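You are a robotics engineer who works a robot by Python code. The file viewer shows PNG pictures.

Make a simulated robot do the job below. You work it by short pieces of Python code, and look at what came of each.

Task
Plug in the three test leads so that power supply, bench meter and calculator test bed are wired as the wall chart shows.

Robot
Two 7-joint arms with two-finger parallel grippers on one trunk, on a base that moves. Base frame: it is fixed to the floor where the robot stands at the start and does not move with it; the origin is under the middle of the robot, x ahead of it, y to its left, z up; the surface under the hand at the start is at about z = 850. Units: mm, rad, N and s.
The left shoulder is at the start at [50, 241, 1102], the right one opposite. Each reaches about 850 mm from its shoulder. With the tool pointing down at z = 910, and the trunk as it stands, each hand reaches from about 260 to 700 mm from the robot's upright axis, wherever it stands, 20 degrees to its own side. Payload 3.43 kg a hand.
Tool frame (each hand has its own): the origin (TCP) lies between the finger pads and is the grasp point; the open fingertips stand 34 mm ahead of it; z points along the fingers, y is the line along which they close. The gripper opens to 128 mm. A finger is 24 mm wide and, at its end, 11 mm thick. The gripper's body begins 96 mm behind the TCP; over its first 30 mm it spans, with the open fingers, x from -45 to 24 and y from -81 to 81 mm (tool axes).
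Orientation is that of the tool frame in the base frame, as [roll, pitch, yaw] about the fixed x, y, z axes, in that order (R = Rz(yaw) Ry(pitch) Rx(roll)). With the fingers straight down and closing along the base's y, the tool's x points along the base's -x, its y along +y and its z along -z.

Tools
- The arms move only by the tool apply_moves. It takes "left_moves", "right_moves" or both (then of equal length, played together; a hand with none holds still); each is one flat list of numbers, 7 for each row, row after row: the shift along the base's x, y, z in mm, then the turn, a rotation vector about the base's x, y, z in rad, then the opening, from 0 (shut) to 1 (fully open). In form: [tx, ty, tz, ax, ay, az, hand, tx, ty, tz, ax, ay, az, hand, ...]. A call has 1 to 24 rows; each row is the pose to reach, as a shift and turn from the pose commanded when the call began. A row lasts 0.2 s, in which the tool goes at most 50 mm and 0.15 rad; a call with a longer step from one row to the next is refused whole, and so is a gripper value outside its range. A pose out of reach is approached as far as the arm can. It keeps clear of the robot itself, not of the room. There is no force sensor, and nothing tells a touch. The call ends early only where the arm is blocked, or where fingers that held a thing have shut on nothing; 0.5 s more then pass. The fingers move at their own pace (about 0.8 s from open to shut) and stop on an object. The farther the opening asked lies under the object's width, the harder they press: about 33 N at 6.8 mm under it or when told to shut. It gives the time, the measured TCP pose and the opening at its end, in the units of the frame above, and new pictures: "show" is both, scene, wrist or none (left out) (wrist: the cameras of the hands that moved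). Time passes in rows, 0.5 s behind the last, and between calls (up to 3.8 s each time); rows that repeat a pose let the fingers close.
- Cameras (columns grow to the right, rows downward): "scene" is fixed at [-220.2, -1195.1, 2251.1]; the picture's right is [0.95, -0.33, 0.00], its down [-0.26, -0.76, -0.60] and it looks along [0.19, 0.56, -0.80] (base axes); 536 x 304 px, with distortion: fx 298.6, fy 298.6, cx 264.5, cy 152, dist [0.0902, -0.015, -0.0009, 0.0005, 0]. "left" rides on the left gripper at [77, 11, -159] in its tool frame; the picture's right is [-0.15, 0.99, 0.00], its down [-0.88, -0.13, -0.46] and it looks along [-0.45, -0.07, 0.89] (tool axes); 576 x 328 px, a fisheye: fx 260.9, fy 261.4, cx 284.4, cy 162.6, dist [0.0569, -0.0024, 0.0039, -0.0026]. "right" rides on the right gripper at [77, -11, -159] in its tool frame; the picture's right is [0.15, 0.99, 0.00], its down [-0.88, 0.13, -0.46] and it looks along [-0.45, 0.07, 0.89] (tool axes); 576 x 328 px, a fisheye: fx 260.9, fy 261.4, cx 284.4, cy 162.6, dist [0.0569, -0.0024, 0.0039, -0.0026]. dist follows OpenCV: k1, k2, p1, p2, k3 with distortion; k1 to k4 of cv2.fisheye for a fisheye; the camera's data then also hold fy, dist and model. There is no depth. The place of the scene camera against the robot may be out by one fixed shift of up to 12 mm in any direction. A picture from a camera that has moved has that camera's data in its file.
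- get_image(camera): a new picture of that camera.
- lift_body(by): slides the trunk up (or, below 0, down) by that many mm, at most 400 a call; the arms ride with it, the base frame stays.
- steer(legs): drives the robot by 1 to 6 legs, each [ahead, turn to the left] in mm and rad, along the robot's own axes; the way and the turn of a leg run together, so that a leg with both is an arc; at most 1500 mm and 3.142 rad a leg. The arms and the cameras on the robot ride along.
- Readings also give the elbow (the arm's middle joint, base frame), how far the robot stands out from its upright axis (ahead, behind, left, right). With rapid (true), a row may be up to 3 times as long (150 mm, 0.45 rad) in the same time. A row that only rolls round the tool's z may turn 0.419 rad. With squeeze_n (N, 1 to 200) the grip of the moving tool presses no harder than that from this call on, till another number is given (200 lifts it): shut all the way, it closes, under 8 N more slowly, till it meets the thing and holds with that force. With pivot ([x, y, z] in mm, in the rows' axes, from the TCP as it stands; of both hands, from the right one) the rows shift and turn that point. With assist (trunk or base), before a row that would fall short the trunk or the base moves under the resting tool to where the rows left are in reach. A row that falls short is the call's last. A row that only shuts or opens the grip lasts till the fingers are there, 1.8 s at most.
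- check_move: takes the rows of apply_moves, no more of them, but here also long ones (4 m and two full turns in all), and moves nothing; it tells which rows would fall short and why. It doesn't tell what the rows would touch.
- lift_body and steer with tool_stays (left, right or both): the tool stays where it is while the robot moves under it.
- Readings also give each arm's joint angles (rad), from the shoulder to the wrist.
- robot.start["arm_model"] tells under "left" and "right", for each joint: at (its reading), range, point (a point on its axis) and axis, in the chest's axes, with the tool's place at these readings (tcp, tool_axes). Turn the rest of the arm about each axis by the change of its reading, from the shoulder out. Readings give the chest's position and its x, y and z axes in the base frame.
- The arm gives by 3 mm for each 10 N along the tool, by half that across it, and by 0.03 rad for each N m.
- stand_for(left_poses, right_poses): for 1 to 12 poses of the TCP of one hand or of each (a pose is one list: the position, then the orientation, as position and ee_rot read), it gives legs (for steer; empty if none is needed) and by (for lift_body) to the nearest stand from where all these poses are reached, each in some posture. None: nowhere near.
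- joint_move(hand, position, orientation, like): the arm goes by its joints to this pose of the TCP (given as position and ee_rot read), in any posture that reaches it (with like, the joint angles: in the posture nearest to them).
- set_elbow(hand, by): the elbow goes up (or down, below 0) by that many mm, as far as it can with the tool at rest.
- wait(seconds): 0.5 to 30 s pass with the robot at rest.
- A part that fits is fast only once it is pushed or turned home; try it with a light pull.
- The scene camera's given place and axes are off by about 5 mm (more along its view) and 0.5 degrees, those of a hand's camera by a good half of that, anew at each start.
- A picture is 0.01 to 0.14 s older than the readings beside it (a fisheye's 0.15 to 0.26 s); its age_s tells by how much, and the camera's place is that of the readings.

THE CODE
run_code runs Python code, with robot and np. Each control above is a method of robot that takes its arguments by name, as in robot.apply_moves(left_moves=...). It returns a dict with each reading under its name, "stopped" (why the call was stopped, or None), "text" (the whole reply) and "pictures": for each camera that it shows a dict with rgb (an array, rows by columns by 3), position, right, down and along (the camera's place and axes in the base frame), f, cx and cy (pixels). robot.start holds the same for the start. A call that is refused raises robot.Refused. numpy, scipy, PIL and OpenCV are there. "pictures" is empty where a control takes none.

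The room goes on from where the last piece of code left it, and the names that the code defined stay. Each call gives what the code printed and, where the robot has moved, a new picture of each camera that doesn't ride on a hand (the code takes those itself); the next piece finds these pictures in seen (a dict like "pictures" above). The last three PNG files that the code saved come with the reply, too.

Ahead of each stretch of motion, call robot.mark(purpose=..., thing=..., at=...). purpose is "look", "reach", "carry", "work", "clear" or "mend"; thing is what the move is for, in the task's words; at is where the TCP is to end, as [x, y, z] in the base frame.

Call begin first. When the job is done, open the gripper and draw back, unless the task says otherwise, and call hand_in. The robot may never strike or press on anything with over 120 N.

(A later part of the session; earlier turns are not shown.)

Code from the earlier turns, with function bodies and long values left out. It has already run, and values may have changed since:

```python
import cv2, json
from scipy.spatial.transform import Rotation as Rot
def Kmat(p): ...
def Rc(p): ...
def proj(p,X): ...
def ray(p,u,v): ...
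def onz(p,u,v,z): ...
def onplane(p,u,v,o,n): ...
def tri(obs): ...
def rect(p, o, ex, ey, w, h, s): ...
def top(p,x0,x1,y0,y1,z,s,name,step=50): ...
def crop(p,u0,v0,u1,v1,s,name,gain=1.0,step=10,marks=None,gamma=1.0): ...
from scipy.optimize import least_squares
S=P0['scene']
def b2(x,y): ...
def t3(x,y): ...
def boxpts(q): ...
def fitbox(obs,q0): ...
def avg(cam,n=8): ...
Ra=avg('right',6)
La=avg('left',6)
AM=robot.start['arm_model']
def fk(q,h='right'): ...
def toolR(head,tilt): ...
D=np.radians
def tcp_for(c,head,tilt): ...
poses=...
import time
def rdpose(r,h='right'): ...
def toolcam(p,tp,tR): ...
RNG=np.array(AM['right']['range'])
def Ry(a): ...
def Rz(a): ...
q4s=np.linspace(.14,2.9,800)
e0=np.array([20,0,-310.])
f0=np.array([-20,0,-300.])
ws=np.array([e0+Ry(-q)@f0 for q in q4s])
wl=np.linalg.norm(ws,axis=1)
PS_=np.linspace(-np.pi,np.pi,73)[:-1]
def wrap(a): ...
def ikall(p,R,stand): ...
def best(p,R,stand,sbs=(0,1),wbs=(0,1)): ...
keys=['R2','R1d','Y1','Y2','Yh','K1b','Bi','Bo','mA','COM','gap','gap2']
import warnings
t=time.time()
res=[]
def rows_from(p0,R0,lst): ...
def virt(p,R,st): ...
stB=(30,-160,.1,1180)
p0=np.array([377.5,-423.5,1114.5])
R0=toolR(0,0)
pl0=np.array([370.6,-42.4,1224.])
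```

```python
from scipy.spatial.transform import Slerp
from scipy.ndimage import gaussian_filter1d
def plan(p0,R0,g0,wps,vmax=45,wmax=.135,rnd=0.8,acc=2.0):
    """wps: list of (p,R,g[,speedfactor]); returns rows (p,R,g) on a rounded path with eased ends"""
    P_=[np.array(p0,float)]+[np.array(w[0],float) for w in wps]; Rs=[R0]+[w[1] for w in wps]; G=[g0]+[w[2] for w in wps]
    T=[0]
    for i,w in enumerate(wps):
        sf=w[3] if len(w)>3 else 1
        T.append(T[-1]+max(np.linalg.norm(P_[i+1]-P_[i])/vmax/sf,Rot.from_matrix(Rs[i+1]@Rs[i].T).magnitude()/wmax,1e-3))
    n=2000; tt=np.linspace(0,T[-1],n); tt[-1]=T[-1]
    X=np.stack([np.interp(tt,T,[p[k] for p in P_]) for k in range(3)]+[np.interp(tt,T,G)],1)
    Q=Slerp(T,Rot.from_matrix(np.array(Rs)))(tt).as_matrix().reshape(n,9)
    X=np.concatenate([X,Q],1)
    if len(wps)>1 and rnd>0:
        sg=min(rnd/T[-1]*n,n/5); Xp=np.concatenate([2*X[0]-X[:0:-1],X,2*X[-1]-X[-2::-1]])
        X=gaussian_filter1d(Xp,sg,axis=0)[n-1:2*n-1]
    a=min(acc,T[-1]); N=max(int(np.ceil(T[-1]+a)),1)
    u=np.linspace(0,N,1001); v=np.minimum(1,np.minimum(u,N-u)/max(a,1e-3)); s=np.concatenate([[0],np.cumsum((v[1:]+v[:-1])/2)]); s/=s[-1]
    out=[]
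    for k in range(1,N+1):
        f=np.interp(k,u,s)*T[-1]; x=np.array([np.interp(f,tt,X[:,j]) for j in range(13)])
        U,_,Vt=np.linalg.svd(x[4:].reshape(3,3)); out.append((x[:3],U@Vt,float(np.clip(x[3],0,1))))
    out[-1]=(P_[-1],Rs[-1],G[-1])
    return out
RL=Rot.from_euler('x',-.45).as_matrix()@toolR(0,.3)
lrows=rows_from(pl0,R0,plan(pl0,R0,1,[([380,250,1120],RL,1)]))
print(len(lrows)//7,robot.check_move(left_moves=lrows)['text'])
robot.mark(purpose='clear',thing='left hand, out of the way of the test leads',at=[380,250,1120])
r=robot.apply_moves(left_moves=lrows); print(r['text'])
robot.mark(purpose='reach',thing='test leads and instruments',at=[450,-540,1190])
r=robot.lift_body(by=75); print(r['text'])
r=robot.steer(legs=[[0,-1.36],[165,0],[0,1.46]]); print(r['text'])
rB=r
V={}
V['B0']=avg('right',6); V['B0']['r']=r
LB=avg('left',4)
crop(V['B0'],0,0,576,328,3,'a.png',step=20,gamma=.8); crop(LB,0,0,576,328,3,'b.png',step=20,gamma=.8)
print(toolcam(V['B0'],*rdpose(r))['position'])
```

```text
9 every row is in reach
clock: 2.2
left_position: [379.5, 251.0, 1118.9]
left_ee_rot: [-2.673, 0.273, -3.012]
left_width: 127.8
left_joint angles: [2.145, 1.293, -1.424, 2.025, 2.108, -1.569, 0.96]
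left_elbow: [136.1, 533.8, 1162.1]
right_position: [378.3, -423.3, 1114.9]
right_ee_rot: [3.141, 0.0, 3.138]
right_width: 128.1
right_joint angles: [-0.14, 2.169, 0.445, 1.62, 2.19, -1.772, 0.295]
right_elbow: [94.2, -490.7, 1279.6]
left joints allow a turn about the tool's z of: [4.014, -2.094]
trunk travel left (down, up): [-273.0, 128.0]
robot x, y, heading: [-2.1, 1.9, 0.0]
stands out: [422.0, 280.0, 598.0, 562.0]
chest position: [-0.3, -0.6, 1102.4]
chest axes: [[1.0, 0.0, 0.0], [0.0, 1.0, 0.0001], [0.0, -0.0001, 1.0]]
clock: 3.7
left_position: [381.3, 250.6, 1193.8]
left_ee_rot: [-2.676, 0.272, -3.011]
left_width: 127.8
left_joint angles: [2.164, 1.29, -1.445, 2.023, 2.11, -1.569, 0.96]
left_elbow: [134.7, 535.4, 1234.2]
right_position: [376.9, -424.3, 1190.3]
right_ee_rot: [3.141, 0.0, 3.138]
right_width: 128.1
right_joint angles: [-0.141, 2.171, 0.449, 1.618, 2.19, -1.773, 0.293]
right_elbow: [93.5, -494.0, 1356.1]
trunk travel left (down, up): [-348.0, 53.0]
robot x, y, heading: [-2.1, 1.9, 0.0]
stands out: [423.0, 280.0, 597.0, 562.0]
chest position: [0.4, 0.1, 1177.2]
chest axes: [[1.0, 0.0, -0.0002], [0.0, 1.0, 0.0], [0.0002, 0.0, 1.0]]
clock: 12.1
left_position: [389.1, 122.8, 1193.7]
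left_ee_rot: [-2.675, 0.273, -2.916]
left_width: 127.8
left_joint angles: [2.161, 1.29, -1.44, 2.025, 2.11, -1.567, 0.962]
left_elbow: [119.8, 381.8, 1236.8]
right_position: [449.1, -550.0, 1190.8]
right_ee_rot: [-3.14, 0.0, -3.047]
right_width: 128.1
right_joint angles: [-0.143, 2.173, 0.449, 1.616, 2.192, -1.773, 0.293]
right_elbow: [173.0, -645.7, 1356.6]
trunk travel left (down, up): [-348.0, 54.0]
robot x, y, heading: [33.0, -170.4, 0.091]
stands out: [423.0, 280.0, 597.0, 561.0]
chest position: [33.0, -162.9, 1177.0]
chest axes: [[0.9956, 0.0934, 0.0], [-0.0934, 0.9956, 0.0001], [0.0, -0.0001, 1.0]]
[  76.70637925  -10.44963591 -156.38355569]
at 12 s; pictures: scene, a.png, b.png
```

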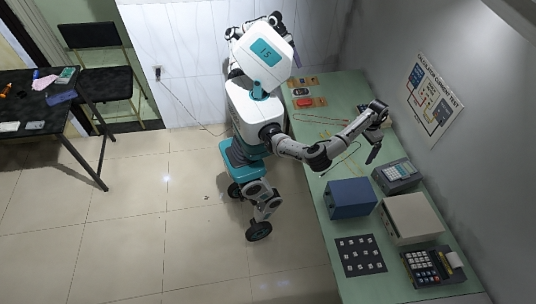

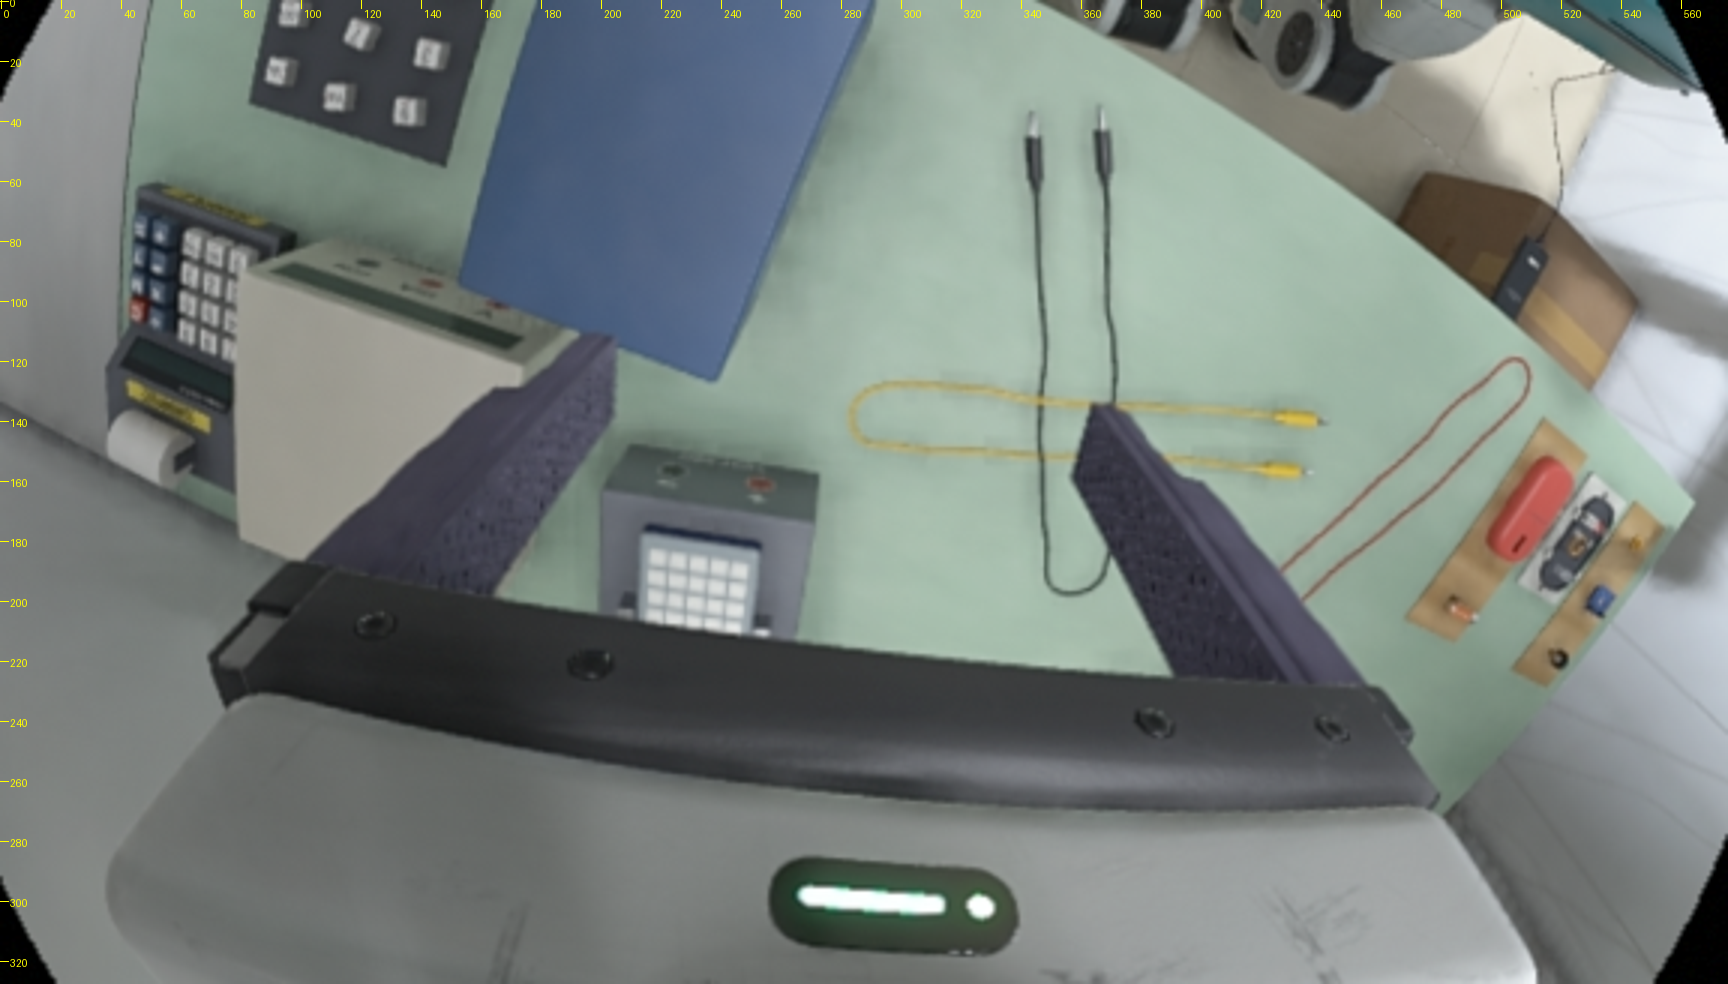

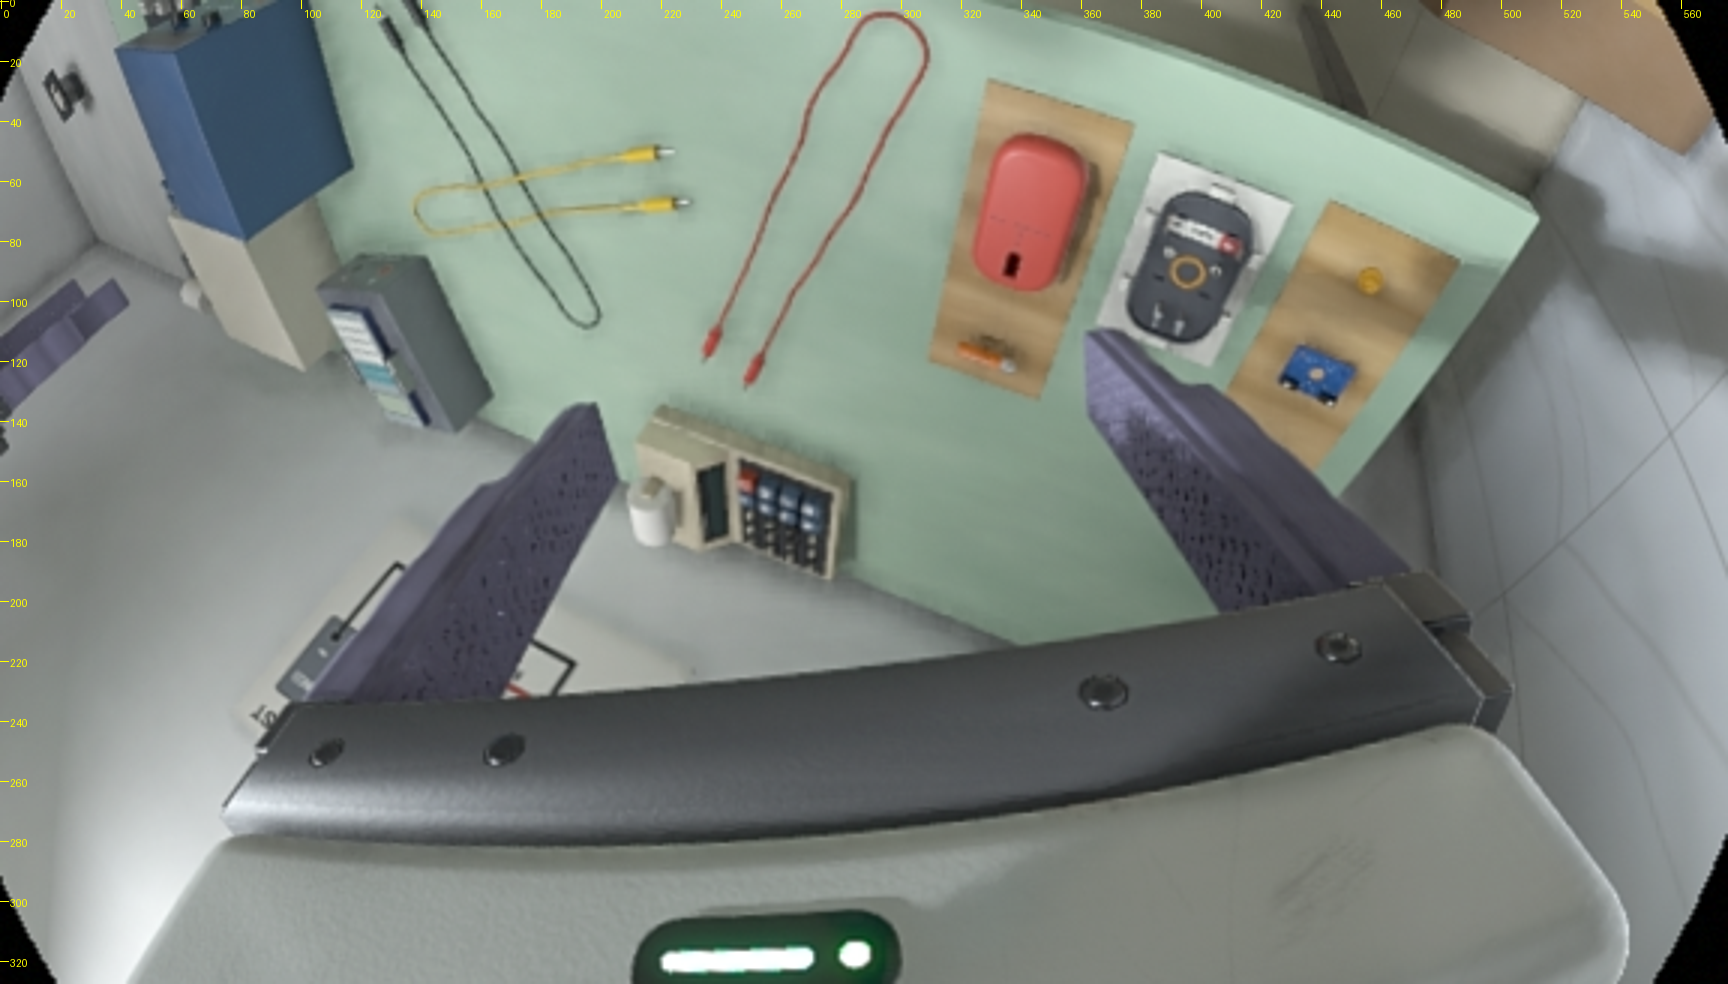

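```python
B0=V['B0']; V['A0']=Ra; Ra['r']=robot.start
stB=(33,-163,.0935,1177)
print(tri([(B0,*t3(1317,420)),(LB,*t3(659,152)),(La,*t3(683,408))]))
print(tri([(B0,*t3(1282,417)),(LB,*t3(627,155)),(La,*t3(643,421))]))
print('Bi',tri([(B0,*t3(761,484)),(La,*t3(325,623)),(S,*b2(597,293))]))
print('Bo',tri([(B0,*t3(673,470)),(La,*t3(281,630)),(S,*b2(660,373))]))
print('COM',tri([(B0,*t3(368,263)),(Ra,*t3(185,428)),(S,*b2(736,802))]))
print('mA',tri([(B0,*t3(431,284)),(S,*b2(692,712))]))
p1,R1=tcp_for([481,-204,855],D(99),D(12)); p1=p1-R1[:,2]*130
m,q,el,d=best(p1,R1,stB,(0,),(0,)); print(p1,m,q,el)
robot.mark(purpose='reach',thing='yellow test lead, first plug',at=[481,-210,884])
r=robot.joint_move(hand='right',position=[float(x) for x in p1],orientation=[float(x) for x in Rot.from_matrix(R1).as_euler('xyz')],like=[float(x) for x in q])
print(r['text'])
C={'p':p1.copy(),'R':R1.copy(),'g':1.0}
def snap(name,r,n=6,show=True):
    p=avg('right',n); p['r']=r; p['cmd']=(C['p'].copy(),C['R'].copy()); V[name]=p
    tp,tR=rdpose(r); a=toolcam(p,tp,tR); b=toolcam(p,*p['cmd'])
    f,fR,_,_=fk(r['right_joint angles']); A=np.array(r['chest axes']).T; f=A@f+r['chest position']; fR=A@fR
    print(name,'cmd',np.round(C['p'],2),'read-cmd',np.round(tp-C['p'],2),'fk-cmd',np.round(f-C['p'],2),'w',r['right_width'])
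    print('  rot read',np.round(Rot.from_matrix(tR@C['R'].T).as_rotvec(),4),'fk',np.round(Rot.from_matrix(fR@C['R'].T).as_rotvec(),4))
    print('  cam in cmd tool',np.round(b['position'],2),np.round(b['right'],4),np.round(b['along'],4),'in read',np.round(a['position'],2))
    print('  q',r['right_joint angles'],'el',r['right_elbow'],'chest',r['chest position'],'stopped',r['stopped'])
    if show: crop(p,0,0,576,328,3,'a.png',step=20,gamma=.8)
    return p
snap('Y2a',r)
```

```text
(array([ 477.85360269, -186.06832115,  855.87301399]), [array([ 0.23, -1.1 ]), array([0.26, 0.45]), array([-0.1 ,  0.71])])
(array([ 482.83224707, -217.9200835 ,  856.33452113]), [array([ 0.2 , -1.57]), array([0.12, 0.85]), array([0.12, 0.66])])
Bi (array([ 617.90677409, -577.86529975,  877.84966334]), [array([-2.72, -1.1 ]), array([0.93, 0.62]), array([-0.62, -0.61])])
Bo (array([ 620.87875433, -637.92641361,  879.64608609]), [array([-2.68, -1.05]), array([1.05, 0.69]), array([-0.67, -0.53])])
COM (array([ 524.70699676, -871.7240577 ,  867.84310214]), [array([-0.84,  0.12]), array([ 0.69, -0.82]), array([ 0.18, -0.24])])
mA (array([ 532.41899642, -821.49893418,  863.34536171]), [array([0.02, 0.03]), array([ 0.02, -0.01])])
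[ 486.17140411 -236.65096051 1010.52546852] 0.7034690884589752 [ 1.95917116  0.66846519 -1.86216091  1.80334116  1.97129528 -1.28572349
 -0.58226035] [ 359.12092243 -552.55218264 1268.30526978]
clock: 16.6
left_position: [388.9, 122.9, 1193.6]
left_ee_rot: [-2.675, 0.271, -2.916]
left_width: 127.8
left_joint angles: [2.19, 1.29, -1.471, 2.023, 2.115, -1.562, 0.958]
left_elbow: [117.2, 379.5, 1240.4]
right_position: [487.1, -235.9, 1010.6]
right_ee_rot: [3.138, 0.208, -1.415]
right_width: 128.1
right_joint angles: [1.918, 0.677, -1.808, 1.799, 1.946, -1.323, -0.572]
right_elbow: [361.9, -553.4, 1258.9]
trunk travel left (down, up): [-348.0, 54.0]
robot x, y, heading: [33.0, -170.4, 0.091]
stands out: [528.0, 280.0, 597.0, 486.0]
chest position: [33.0, -162.9, 1176.6]
chest axes: [[0.9956, 0.0936, 0.0], [-0.0936, 0.9956, 0.0], [0.0, 0.0, 1.0]]
Y2a cmd [ 486.17 -236.65 1010.53] read-cmd [0.93 0.75 0.07] fk-cmd [ 0.12 -0.62  0.05] w 128.1
  rot read [-0.002   0.0032 -0.0005] fk [-0.0016  0.0044 -0.0002]
  cam in cmd tool [  78.23  -13.82 -156.97] [ 0.1471  0.9891 -0.004 ] [-0.4513  0.0707  0.8895] in read [  79.04  -12.37 -156.95]
  q [1.918, 0.677, -1.808, 1.799, 1.946, -1.323, -0.572] el [361.9, -553.4, 1258.9] chest [33.0, -162.9, 1176.6] stopped None
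at 17 s; pictures: scene, a.png
```

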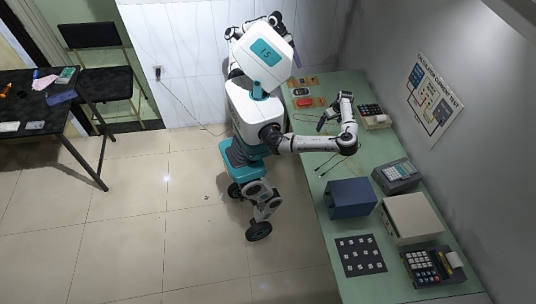

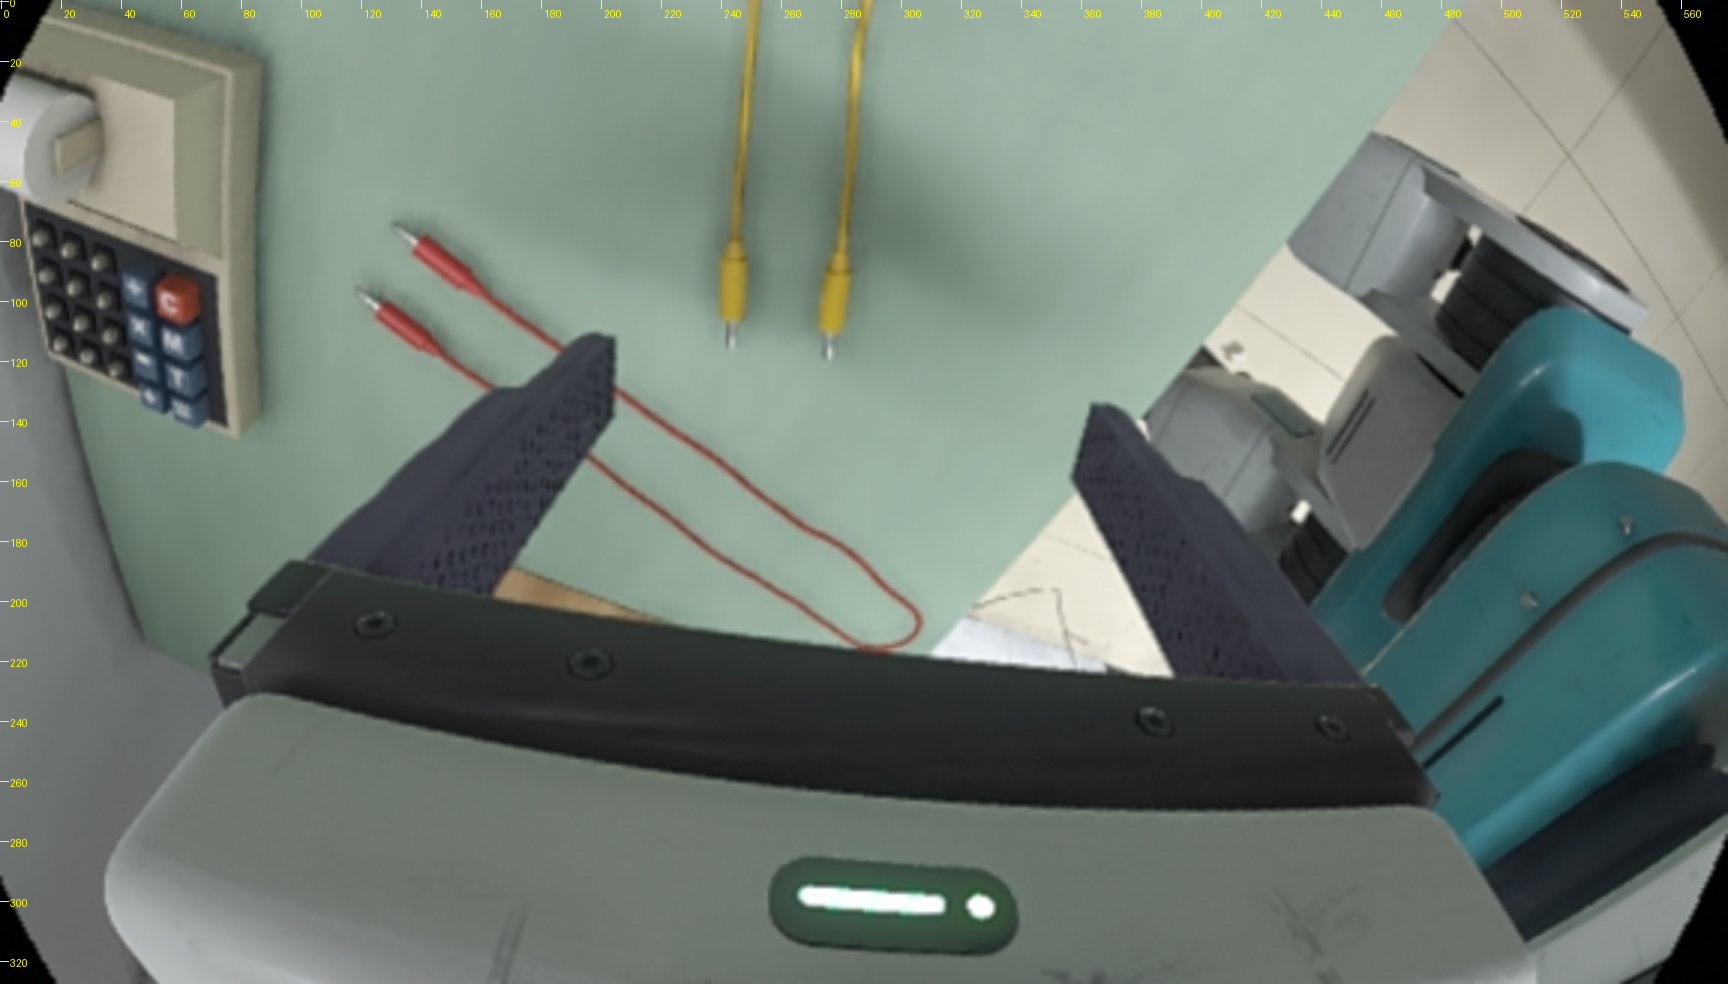

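```python
def fkpose(r):
    f,fR,_,_=fk(r['right_joint angles']); A=np.array(r['chest axes']).T; return A@f+r['chest position'],A@fR
for k,p in V.items():
    a=toolcam(p,*fkpose(p['r'])); b=toolcam(p,*rdpose(p['r'])); print(k,np.round(a['position'],2),np.round(a['along'],4),np.round(a['right'],4),np.round(b['position'],2),np.round(b['along'],4),np.round(b['right'],4))
p=V['Y2a']
crop(p,225,65,300,130,14,'a.png',step=5)
top(p,440,720,-270,-90,855,4,'b.png',20)
crop(p,110,65,175,125,14,'c.png',step=5)
```

```text
B0 [  76.25  -11.39 -156.48] [-0.4529  0.0678  0.889 ] [ 1.465e-01  9.891e-01 -8.000e-04] [  76.71  -10.45 -156.38] [-0.4522  0.0684  0.8893] [ 0.1452  0.9893 -0.0023]
A0 [  76.08  -10.99 -156.45] [-0.4519  0.0682  0.8895] [ 0.1471  0.9892 -0.001 ] [  77.56  -11.49 -156.71] [-0.4517  0.0677  0.8896] [1.499e-01 9.888e-01 9.000e-04]
Y2a [  77.74  -13.2  -156.78] [-0.452   0.0672  0.8894] [1.483e-01 9.889e-01 6.000e-04] [  79.04  -12.37 -156.95] [-0.4525  0.0683  0.889 ] [ 1.484e-01  9.889e-01 -5.000e-04]
at 17 s; pictures: a.png, b.png, c.png
```

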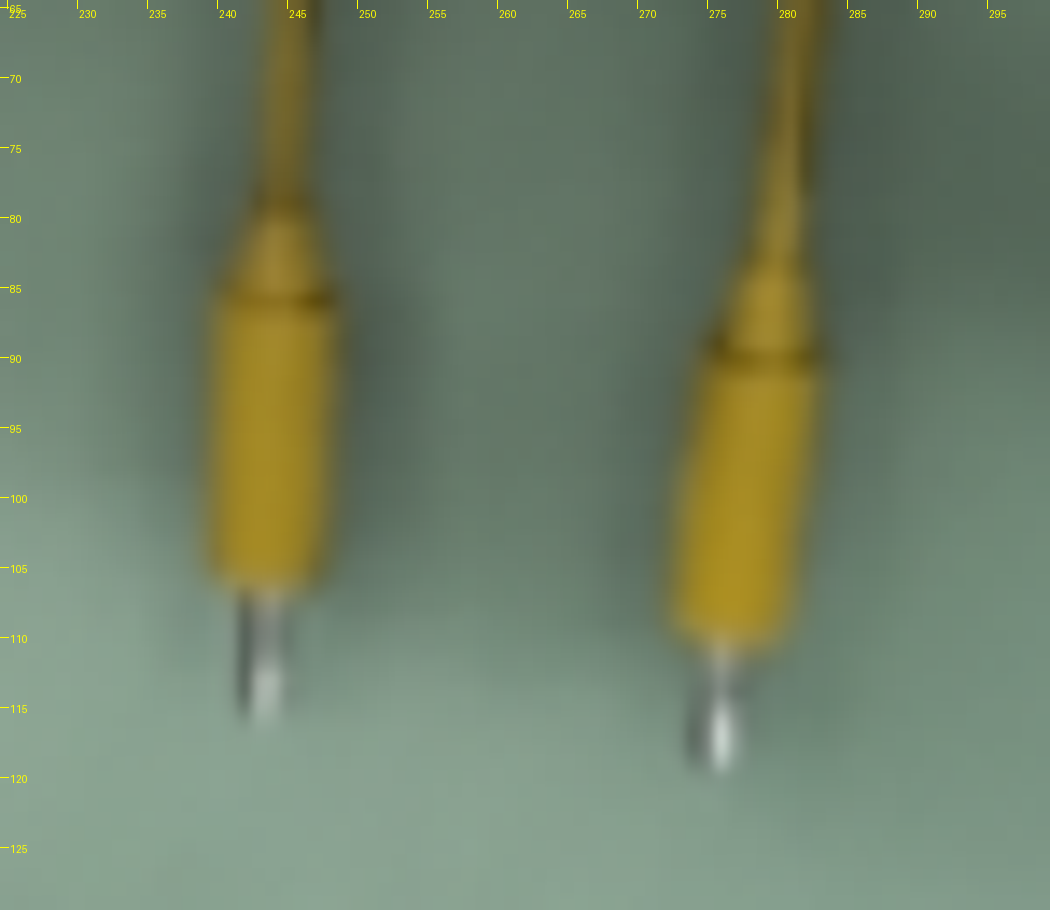

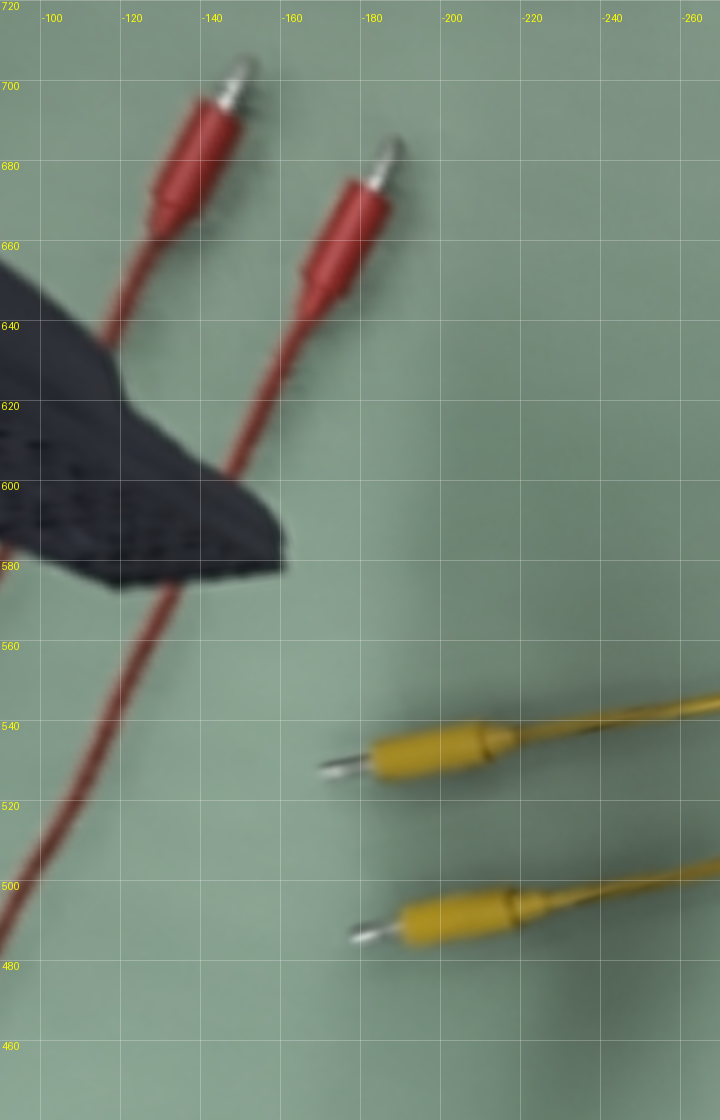

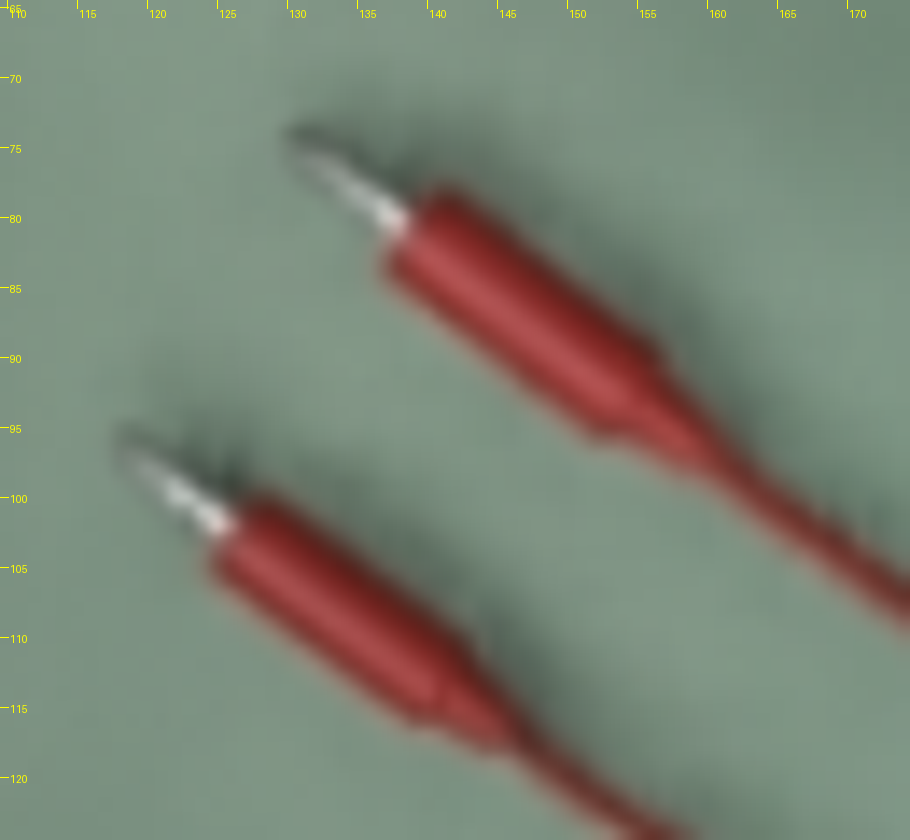

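```python
LOG=[]
def go(wps,extra=0,check=True,**kw):
    pk={k:kw.pop(k) for k in ['vmax','wmax','rnd','acc'] if k in kw}
    tr=plan(C['p'],C['R'],C['g'],wps,**pk)+[tuple(wps[-1][:3])]*extra
    return run(tr,check,**kw)
def run(tr,check=True,**kw):
    assert len(tr)<=24,len(tr)
    rows=rows_from(C['p'],C['R'],tr)
    if check:
        c=robot.check_move(right_moves=rows)['text']
        if 'every row' not in c: raise RuntimeError(c)
    r=robot.apply_moves(right_moves=rows,**kw)
    C['p'],C['R'],C['g']=np.array(tr[-1][0],float),tr[-1][1],tr[-1][2]
    LOG.append((dict(C),r))
    print(len(tr),'rows; stopped:',r['stopped'],[ (k,r[k]) for k in r if k not in robot.start and 'allow a turn' not in k])
    return r
def hv(h): return np.array([np.cos(h),np.sin(h),0])
def lv(h): return np.array([-np.sin(h),np.cos(h),0])
Z=np.array([0,0,1.])
def grasp_pose(c,head,tilt,zt,back=2.0):
    R=toolR(head,tilt); tip=np.array([c[0],c[1],zt+12*np.sin(tilt)])-hv(head)*back
    return tip-R[:,2]*34,R
pg,Rg=grasp_pose([488,-203],D(100),D(15),850)
r=go([(pg+Z*28-hv(D(100))*3,Rg,32/128)])
p=snap('Y2b',r)
crop(p,215,75,345,175,10,'b.png',step=5)
```

```text
5 rows; stopped: None []
Y2b cmd [ 490.4  -216.59  913.95] read-cmd [ 0.   -0.41 -0.25] fk-cmd [ 0.66 -1.33 -0.35] w 32.7
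  rot read [-0.0009  0.0004  0.0034] fk [-0.003  -0.0014  0.0016]
  cam in cmd tool [  77.09  -11.46 -157.58] [ 1.489e-01  9.888e-01 -2.000e-04] [-0.4492  0.0679  0.8908] in read [  76.8   -11.06 -157.66]
  q [1.735, 0.635, -1.894, 1.78, 1.803, -1.105, -0.592] el [379.2, -542.6, 1216.0] chest [33.7, -163.3, 1177.1] stopped None
at 18 s; pictures: scene, a.png, b.png
```

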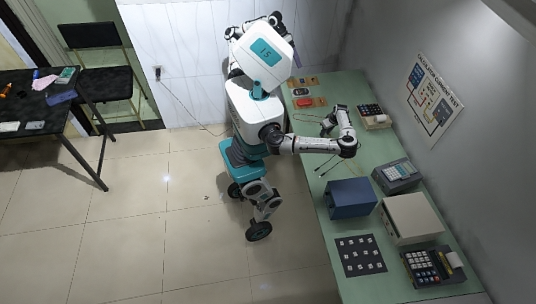

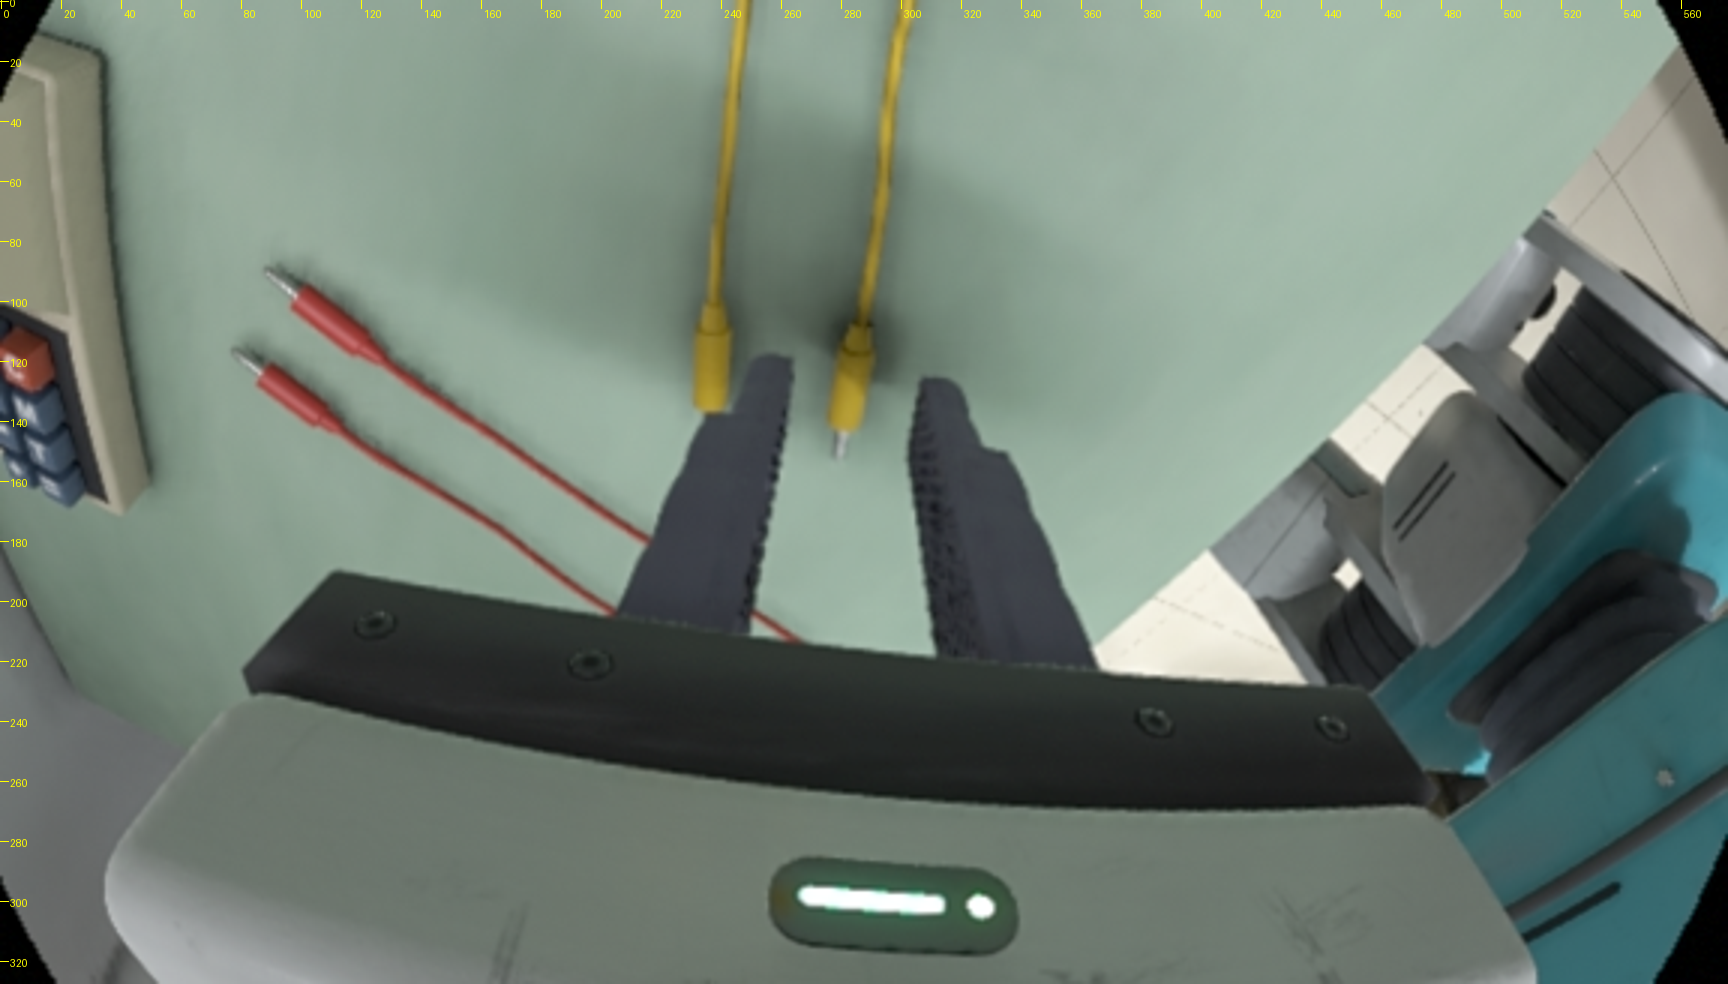

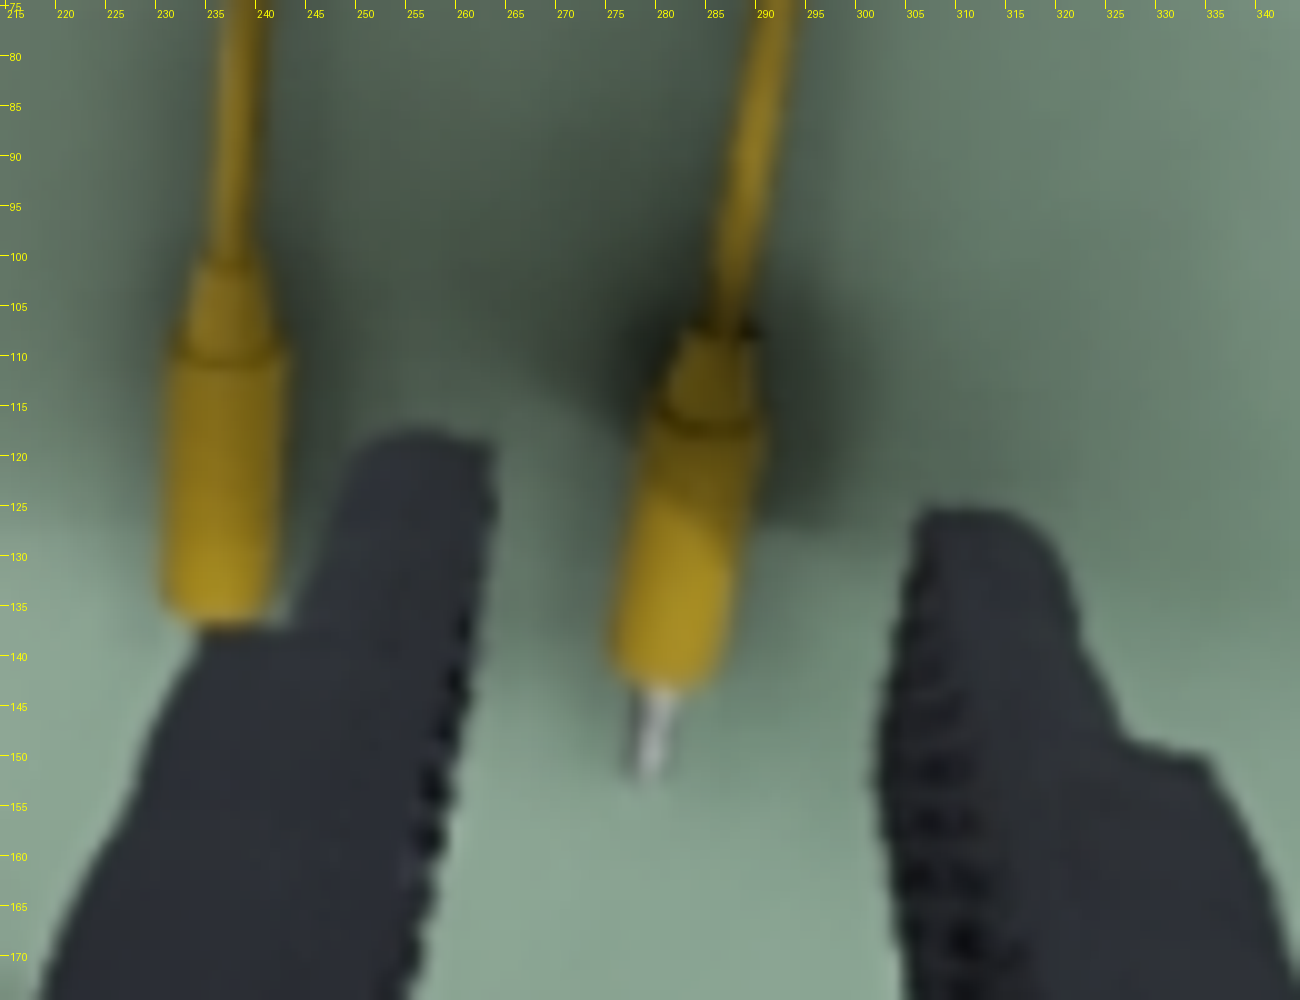

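```python
from scipy.ndimage import gaussian_filter, map_coordinates
def camrays(p,uv,sf=0,sy=0):
    uv=np.asarray(uv,float); sh=uv.shape[:-1]; uv=uv.reshape(-1,2)
    x=(uv[:,0]-p['cx'])/p['f']/(1+sf); y=(uv[:,1]-p['cy'])/p['fy']/(1+sy)
    if p['model']=='fisheye':
        td=np.maximum(np.hypot(x,y),1e-9); th=td.copy(); k=p['dist']
        for _ in range(5):
            t2=th*th; th-=(th*(1+t2*(k[0]+t2*(k[1]+t2*(k[2]+t2*k[3]))))-td)/(1+t2*(3*k[0]+t2*(5*k[1]+t2*(7*k[2]+t2*9*k[3]))))
        d=np.stack([x/td*np.sin(th),y/td*np.sin(th),np.cos(th)],1)
    else:
        q=cv2.undistortPoints(np.stack([x,y],1)[None],np.eye(3),np.array(p['dist'])).reshape(-1,2)
        d=np.concatenate([q,np.ones((len(q),1))],1); d/=np.linalg.norm(d,axis=1)[:,None]
    return d.reshape(sh+(3,))
BL=26.;BR=5.4
def plug_sdf(p,d,c,ax,BL,BR,stub=True):
    # angular-free signed distance (mm) of rays to a body of revolution, by sampling along each ray
    o=p['position']-c; t0=-(d@o); ts=np.linspace(-45,45,91)
    X=o+d[...,None,:]*(t0[...,None]+ts)[...,None]
    s=X@ax; rr=np.sqrt(np.maximum((X*X).sum(-1)-s*s,0))
    b=np.maximum(np.abs(s)-BL/2,rr-BR)
    k=np.maximum(np.abs(s+BL/2+4.5)-4.5,rr-(4.2+(s+BL/2)*0.17))
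    b=np.minimum(b,k)
    if stub: b=np.minimum(b,np.maximum(s,rr-1.7))
    return b.min(-1)
def colmask(a,col):
    a=a.astype(float)+1; R,G,B=a[...,0],a[...,1],a[...,2]
    if col=='y': return (R-B)/(R+G+B)
    if col=='r': return (R-G)/(R+G+B)
    if col=='k': return -G/100
def fitplug(p,c0,h0,col,z=855.4,free=False,verbose=False):
    c0=np.array([c0[0],c0[1],z]); ends=proj(p,[c0+hv(h0)*a+lv(h0)*b for a in(-30,26) for b in (-18,18)])
    u0,v0=np.maximum(np.floor(ends.min(0)).astype(int),0); u1,v1=np.ceil(ends.max(0)).astype(int)+1
    a=p.get('rgbf',p['rgb'])[v0:v1,u0:u1]; m=colmask(a,col); v1=v0+m.shape[0]; u1=u0+m.shape[1]
    uu,vv=np.meshgrid(np.arange(u0,u1),np.arange(v0,v1)); d=camrays(p,np.stack([uu,vv],-1))@Rc(p)
    px=np.linalg.norm(p['position']-c0)/p['f']
    def mod(q,extra=0):
        sd=plug_sdf(p,d,np.array([q[0],q[1],z]),hv(q[2]),q[4] if free else BL,q[5] if free else BR)
        return gaussian_filter(np.clip(.5-sd/px,0,1),np.hypot(q[3],extra)),sd
    q=np.array([c0[0],c0[1],h0,.9]+([BL,BR] if free else []))
    for extra in (4/px,0,0):
        mm=gaussian_filter(m,extra) if extra else m
        W=mod(q)[1]<(12 if extra else 2.5*px+1)
        def f(q):
            M=mod(q,extra)[0][W]; A=np.stack([M,np.ones_like(M)],1); co=np.linalg.lstsq(A,mm[W],rcond=None)[0]
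            return (A@co-mm[W])/mm[W].std()
        rs=least_squares(f,q,x_scale=[1,1,.05,.3]+([1,.3] if free else []),diff_step=None,loss='soft_l1',f_scale=.3,max_nfev=25); q=rs.x
    c=np.array([q[0],q[1],z])
    return dict(c=c,h=q[2],uv=proj(p,c),q=q,rms=np.sqrt(np.mean(rs.fun**2)))
VW={'A0':V['A0'],'B0':V['B0'],'Y2a':V['Y2a'],'Y2b':V['Y2b'],'La':La,'LB':LB}
PL={'Y1':((527,-197),D(99),'y'),'Y2':((486,-203),D(100),'y'),'R1':((680,-137),D(-28),'r'),'R2':((658,-174),D(-28),'r'),'K1':((370,-453),D(-157),'k'),'K2':((354,-413),D(-157),'k')}
vis={'A0':['K1','K2'],'B0':['K1','K2','Y1','Y2'],'Y2a':['Y1','Y2','R1','R2'],'Y2b':['Y1','Y2','R1','R2'],'La':list(PL),'LB':['Y1','Y2','R1','R2']}
PF={}
t=time.time()
for v in vis:
    for k in vis[v]:
        f=fitplug(VW[v],*PL[k]); PF[v,k]=f; print(v,k,np.round(f['c'][:2],2),round(np.degrees(f['h']),1),np.round(f['uv'],2),round(f['q'][3],2),round(f['rms'],2))
for v,k in [('Y2b','Y2'),('Y2b','R2'),('Y2b','R1'),('Y2a','Y2'),('Y2a','R2')]:
    print(v,k,np.round(fitplug(VW[v],PF[v,k]['c'],PF[v,k]['h'],PL[k][2],free=True)['q'],2))
print(time.time()-t)
```

```text
A0 K1 [ 371.19 -451.98] -160.0 [267.1   80.04] -0.57 0.22
A0 K2 [ 353.82 -411.56] -157.4 [294.05  72.91] -0.13 0.27
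B0 K1 [ 371.87 -454.25] -159.5 [344.2  52.3] 0.54 0.19
B0 K2 [ 354.32 -413.73] -157.3 [367.07  49.79] 0.58 0.27
B0 Y1 [ 525.93 -194.11] 99.9 [427.13 156.28] 1.19 0.09
B0 Y2 [ 483.73 -200.63] 99.5 [432.65 139.06] 1.21 0.08
Y2a Y1 [ 532.23 -198.63] 100.5 [243.92  95.41] 1.18 0.09
Y2a Y2 [ 491.13 -205.83] 99.7 [277.68  99.35] 1.19 0.08
Y2a R1 [ 680.03 -139.76] -27.3 [133.86 107.98] 0.97 0.21
Y2a R2 [ 660.   -176.94] -27.4 [146.88  86.89] 0.9 0.2
Y2b Y1 [ 529.47 -194.83] 100.1 [236.93 121.58] 1.3 0.12
Y2b Y2 [ 489.04 -201.87] 99.7 [282.97 127.88] 1.28 0.15
Y2b R1 [ 676.88 -136.64] -28.1 [ 97.03 131.22] 0.01 0.32
Y2b R2 [ 656.15 -173.96] -28.1 [109.64 106.34] -0.0 0.31
La Y1 [ 522.22 -194.7 ] 100.0 [228.05 154.75] 1.19 0.12
La Y2 [ 479.71 -201.83] 100.1 [220.53 137.97] 1.14 0.09
La R1 [ 675.45 -134.03] -29.2 [266.34 206.26] 0.93 0.16
La R2 [ 653.72 -172.66] -29.3 [249.51 200.98] 0.95 0.15
La K1 [ 365.57 -456.04] -160.3 [110.6  110.78] 0.55 0.29
La K2 [ 347.9  -414.95] -157.6 [121.6   99.89] -0.52 0.26
LB Y1 [ 522.42 -197.06] 99.7 [219.36  67.66] 1.08 0.12
LB Y2 [ 479.99 -204.11] 99.7 [213.35  51.01] 1.09 0.12
LB R1 [ 675.41 -135.91] -29.2 [250.62 123.13] 0.88 0.21
LB R2 [ 653.98 -174.42] -29.7 [236.69 113.92] 0.92 0.19
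Y2b Y2 [ 489.02 -201.85    1.74    1.24   26.34    5.08]
Y2b R2 [ 6.5631e+02 -1.7419e+02 -4.9000e-01 -8.1000e-01  2.5720e+01  5.0200e+00]
Y2b R1 [ 6.7704e+02 -1.3702e+02 -5.0000e-01  8.7000e-01  2.5280e+01  4.9600e+00]
Y2a Y2 [ 491.11 -205.78    1.74    1.2    25.88    5.35]
Y2a R2 [ 6.6000e+02 -1.7696e+02 -4.8000e-01 -8.8000e-01  2.6120e+01  5.0800e+00]
42.72682738304138
at 18 s; pictures: none, as the robot has not moved
```

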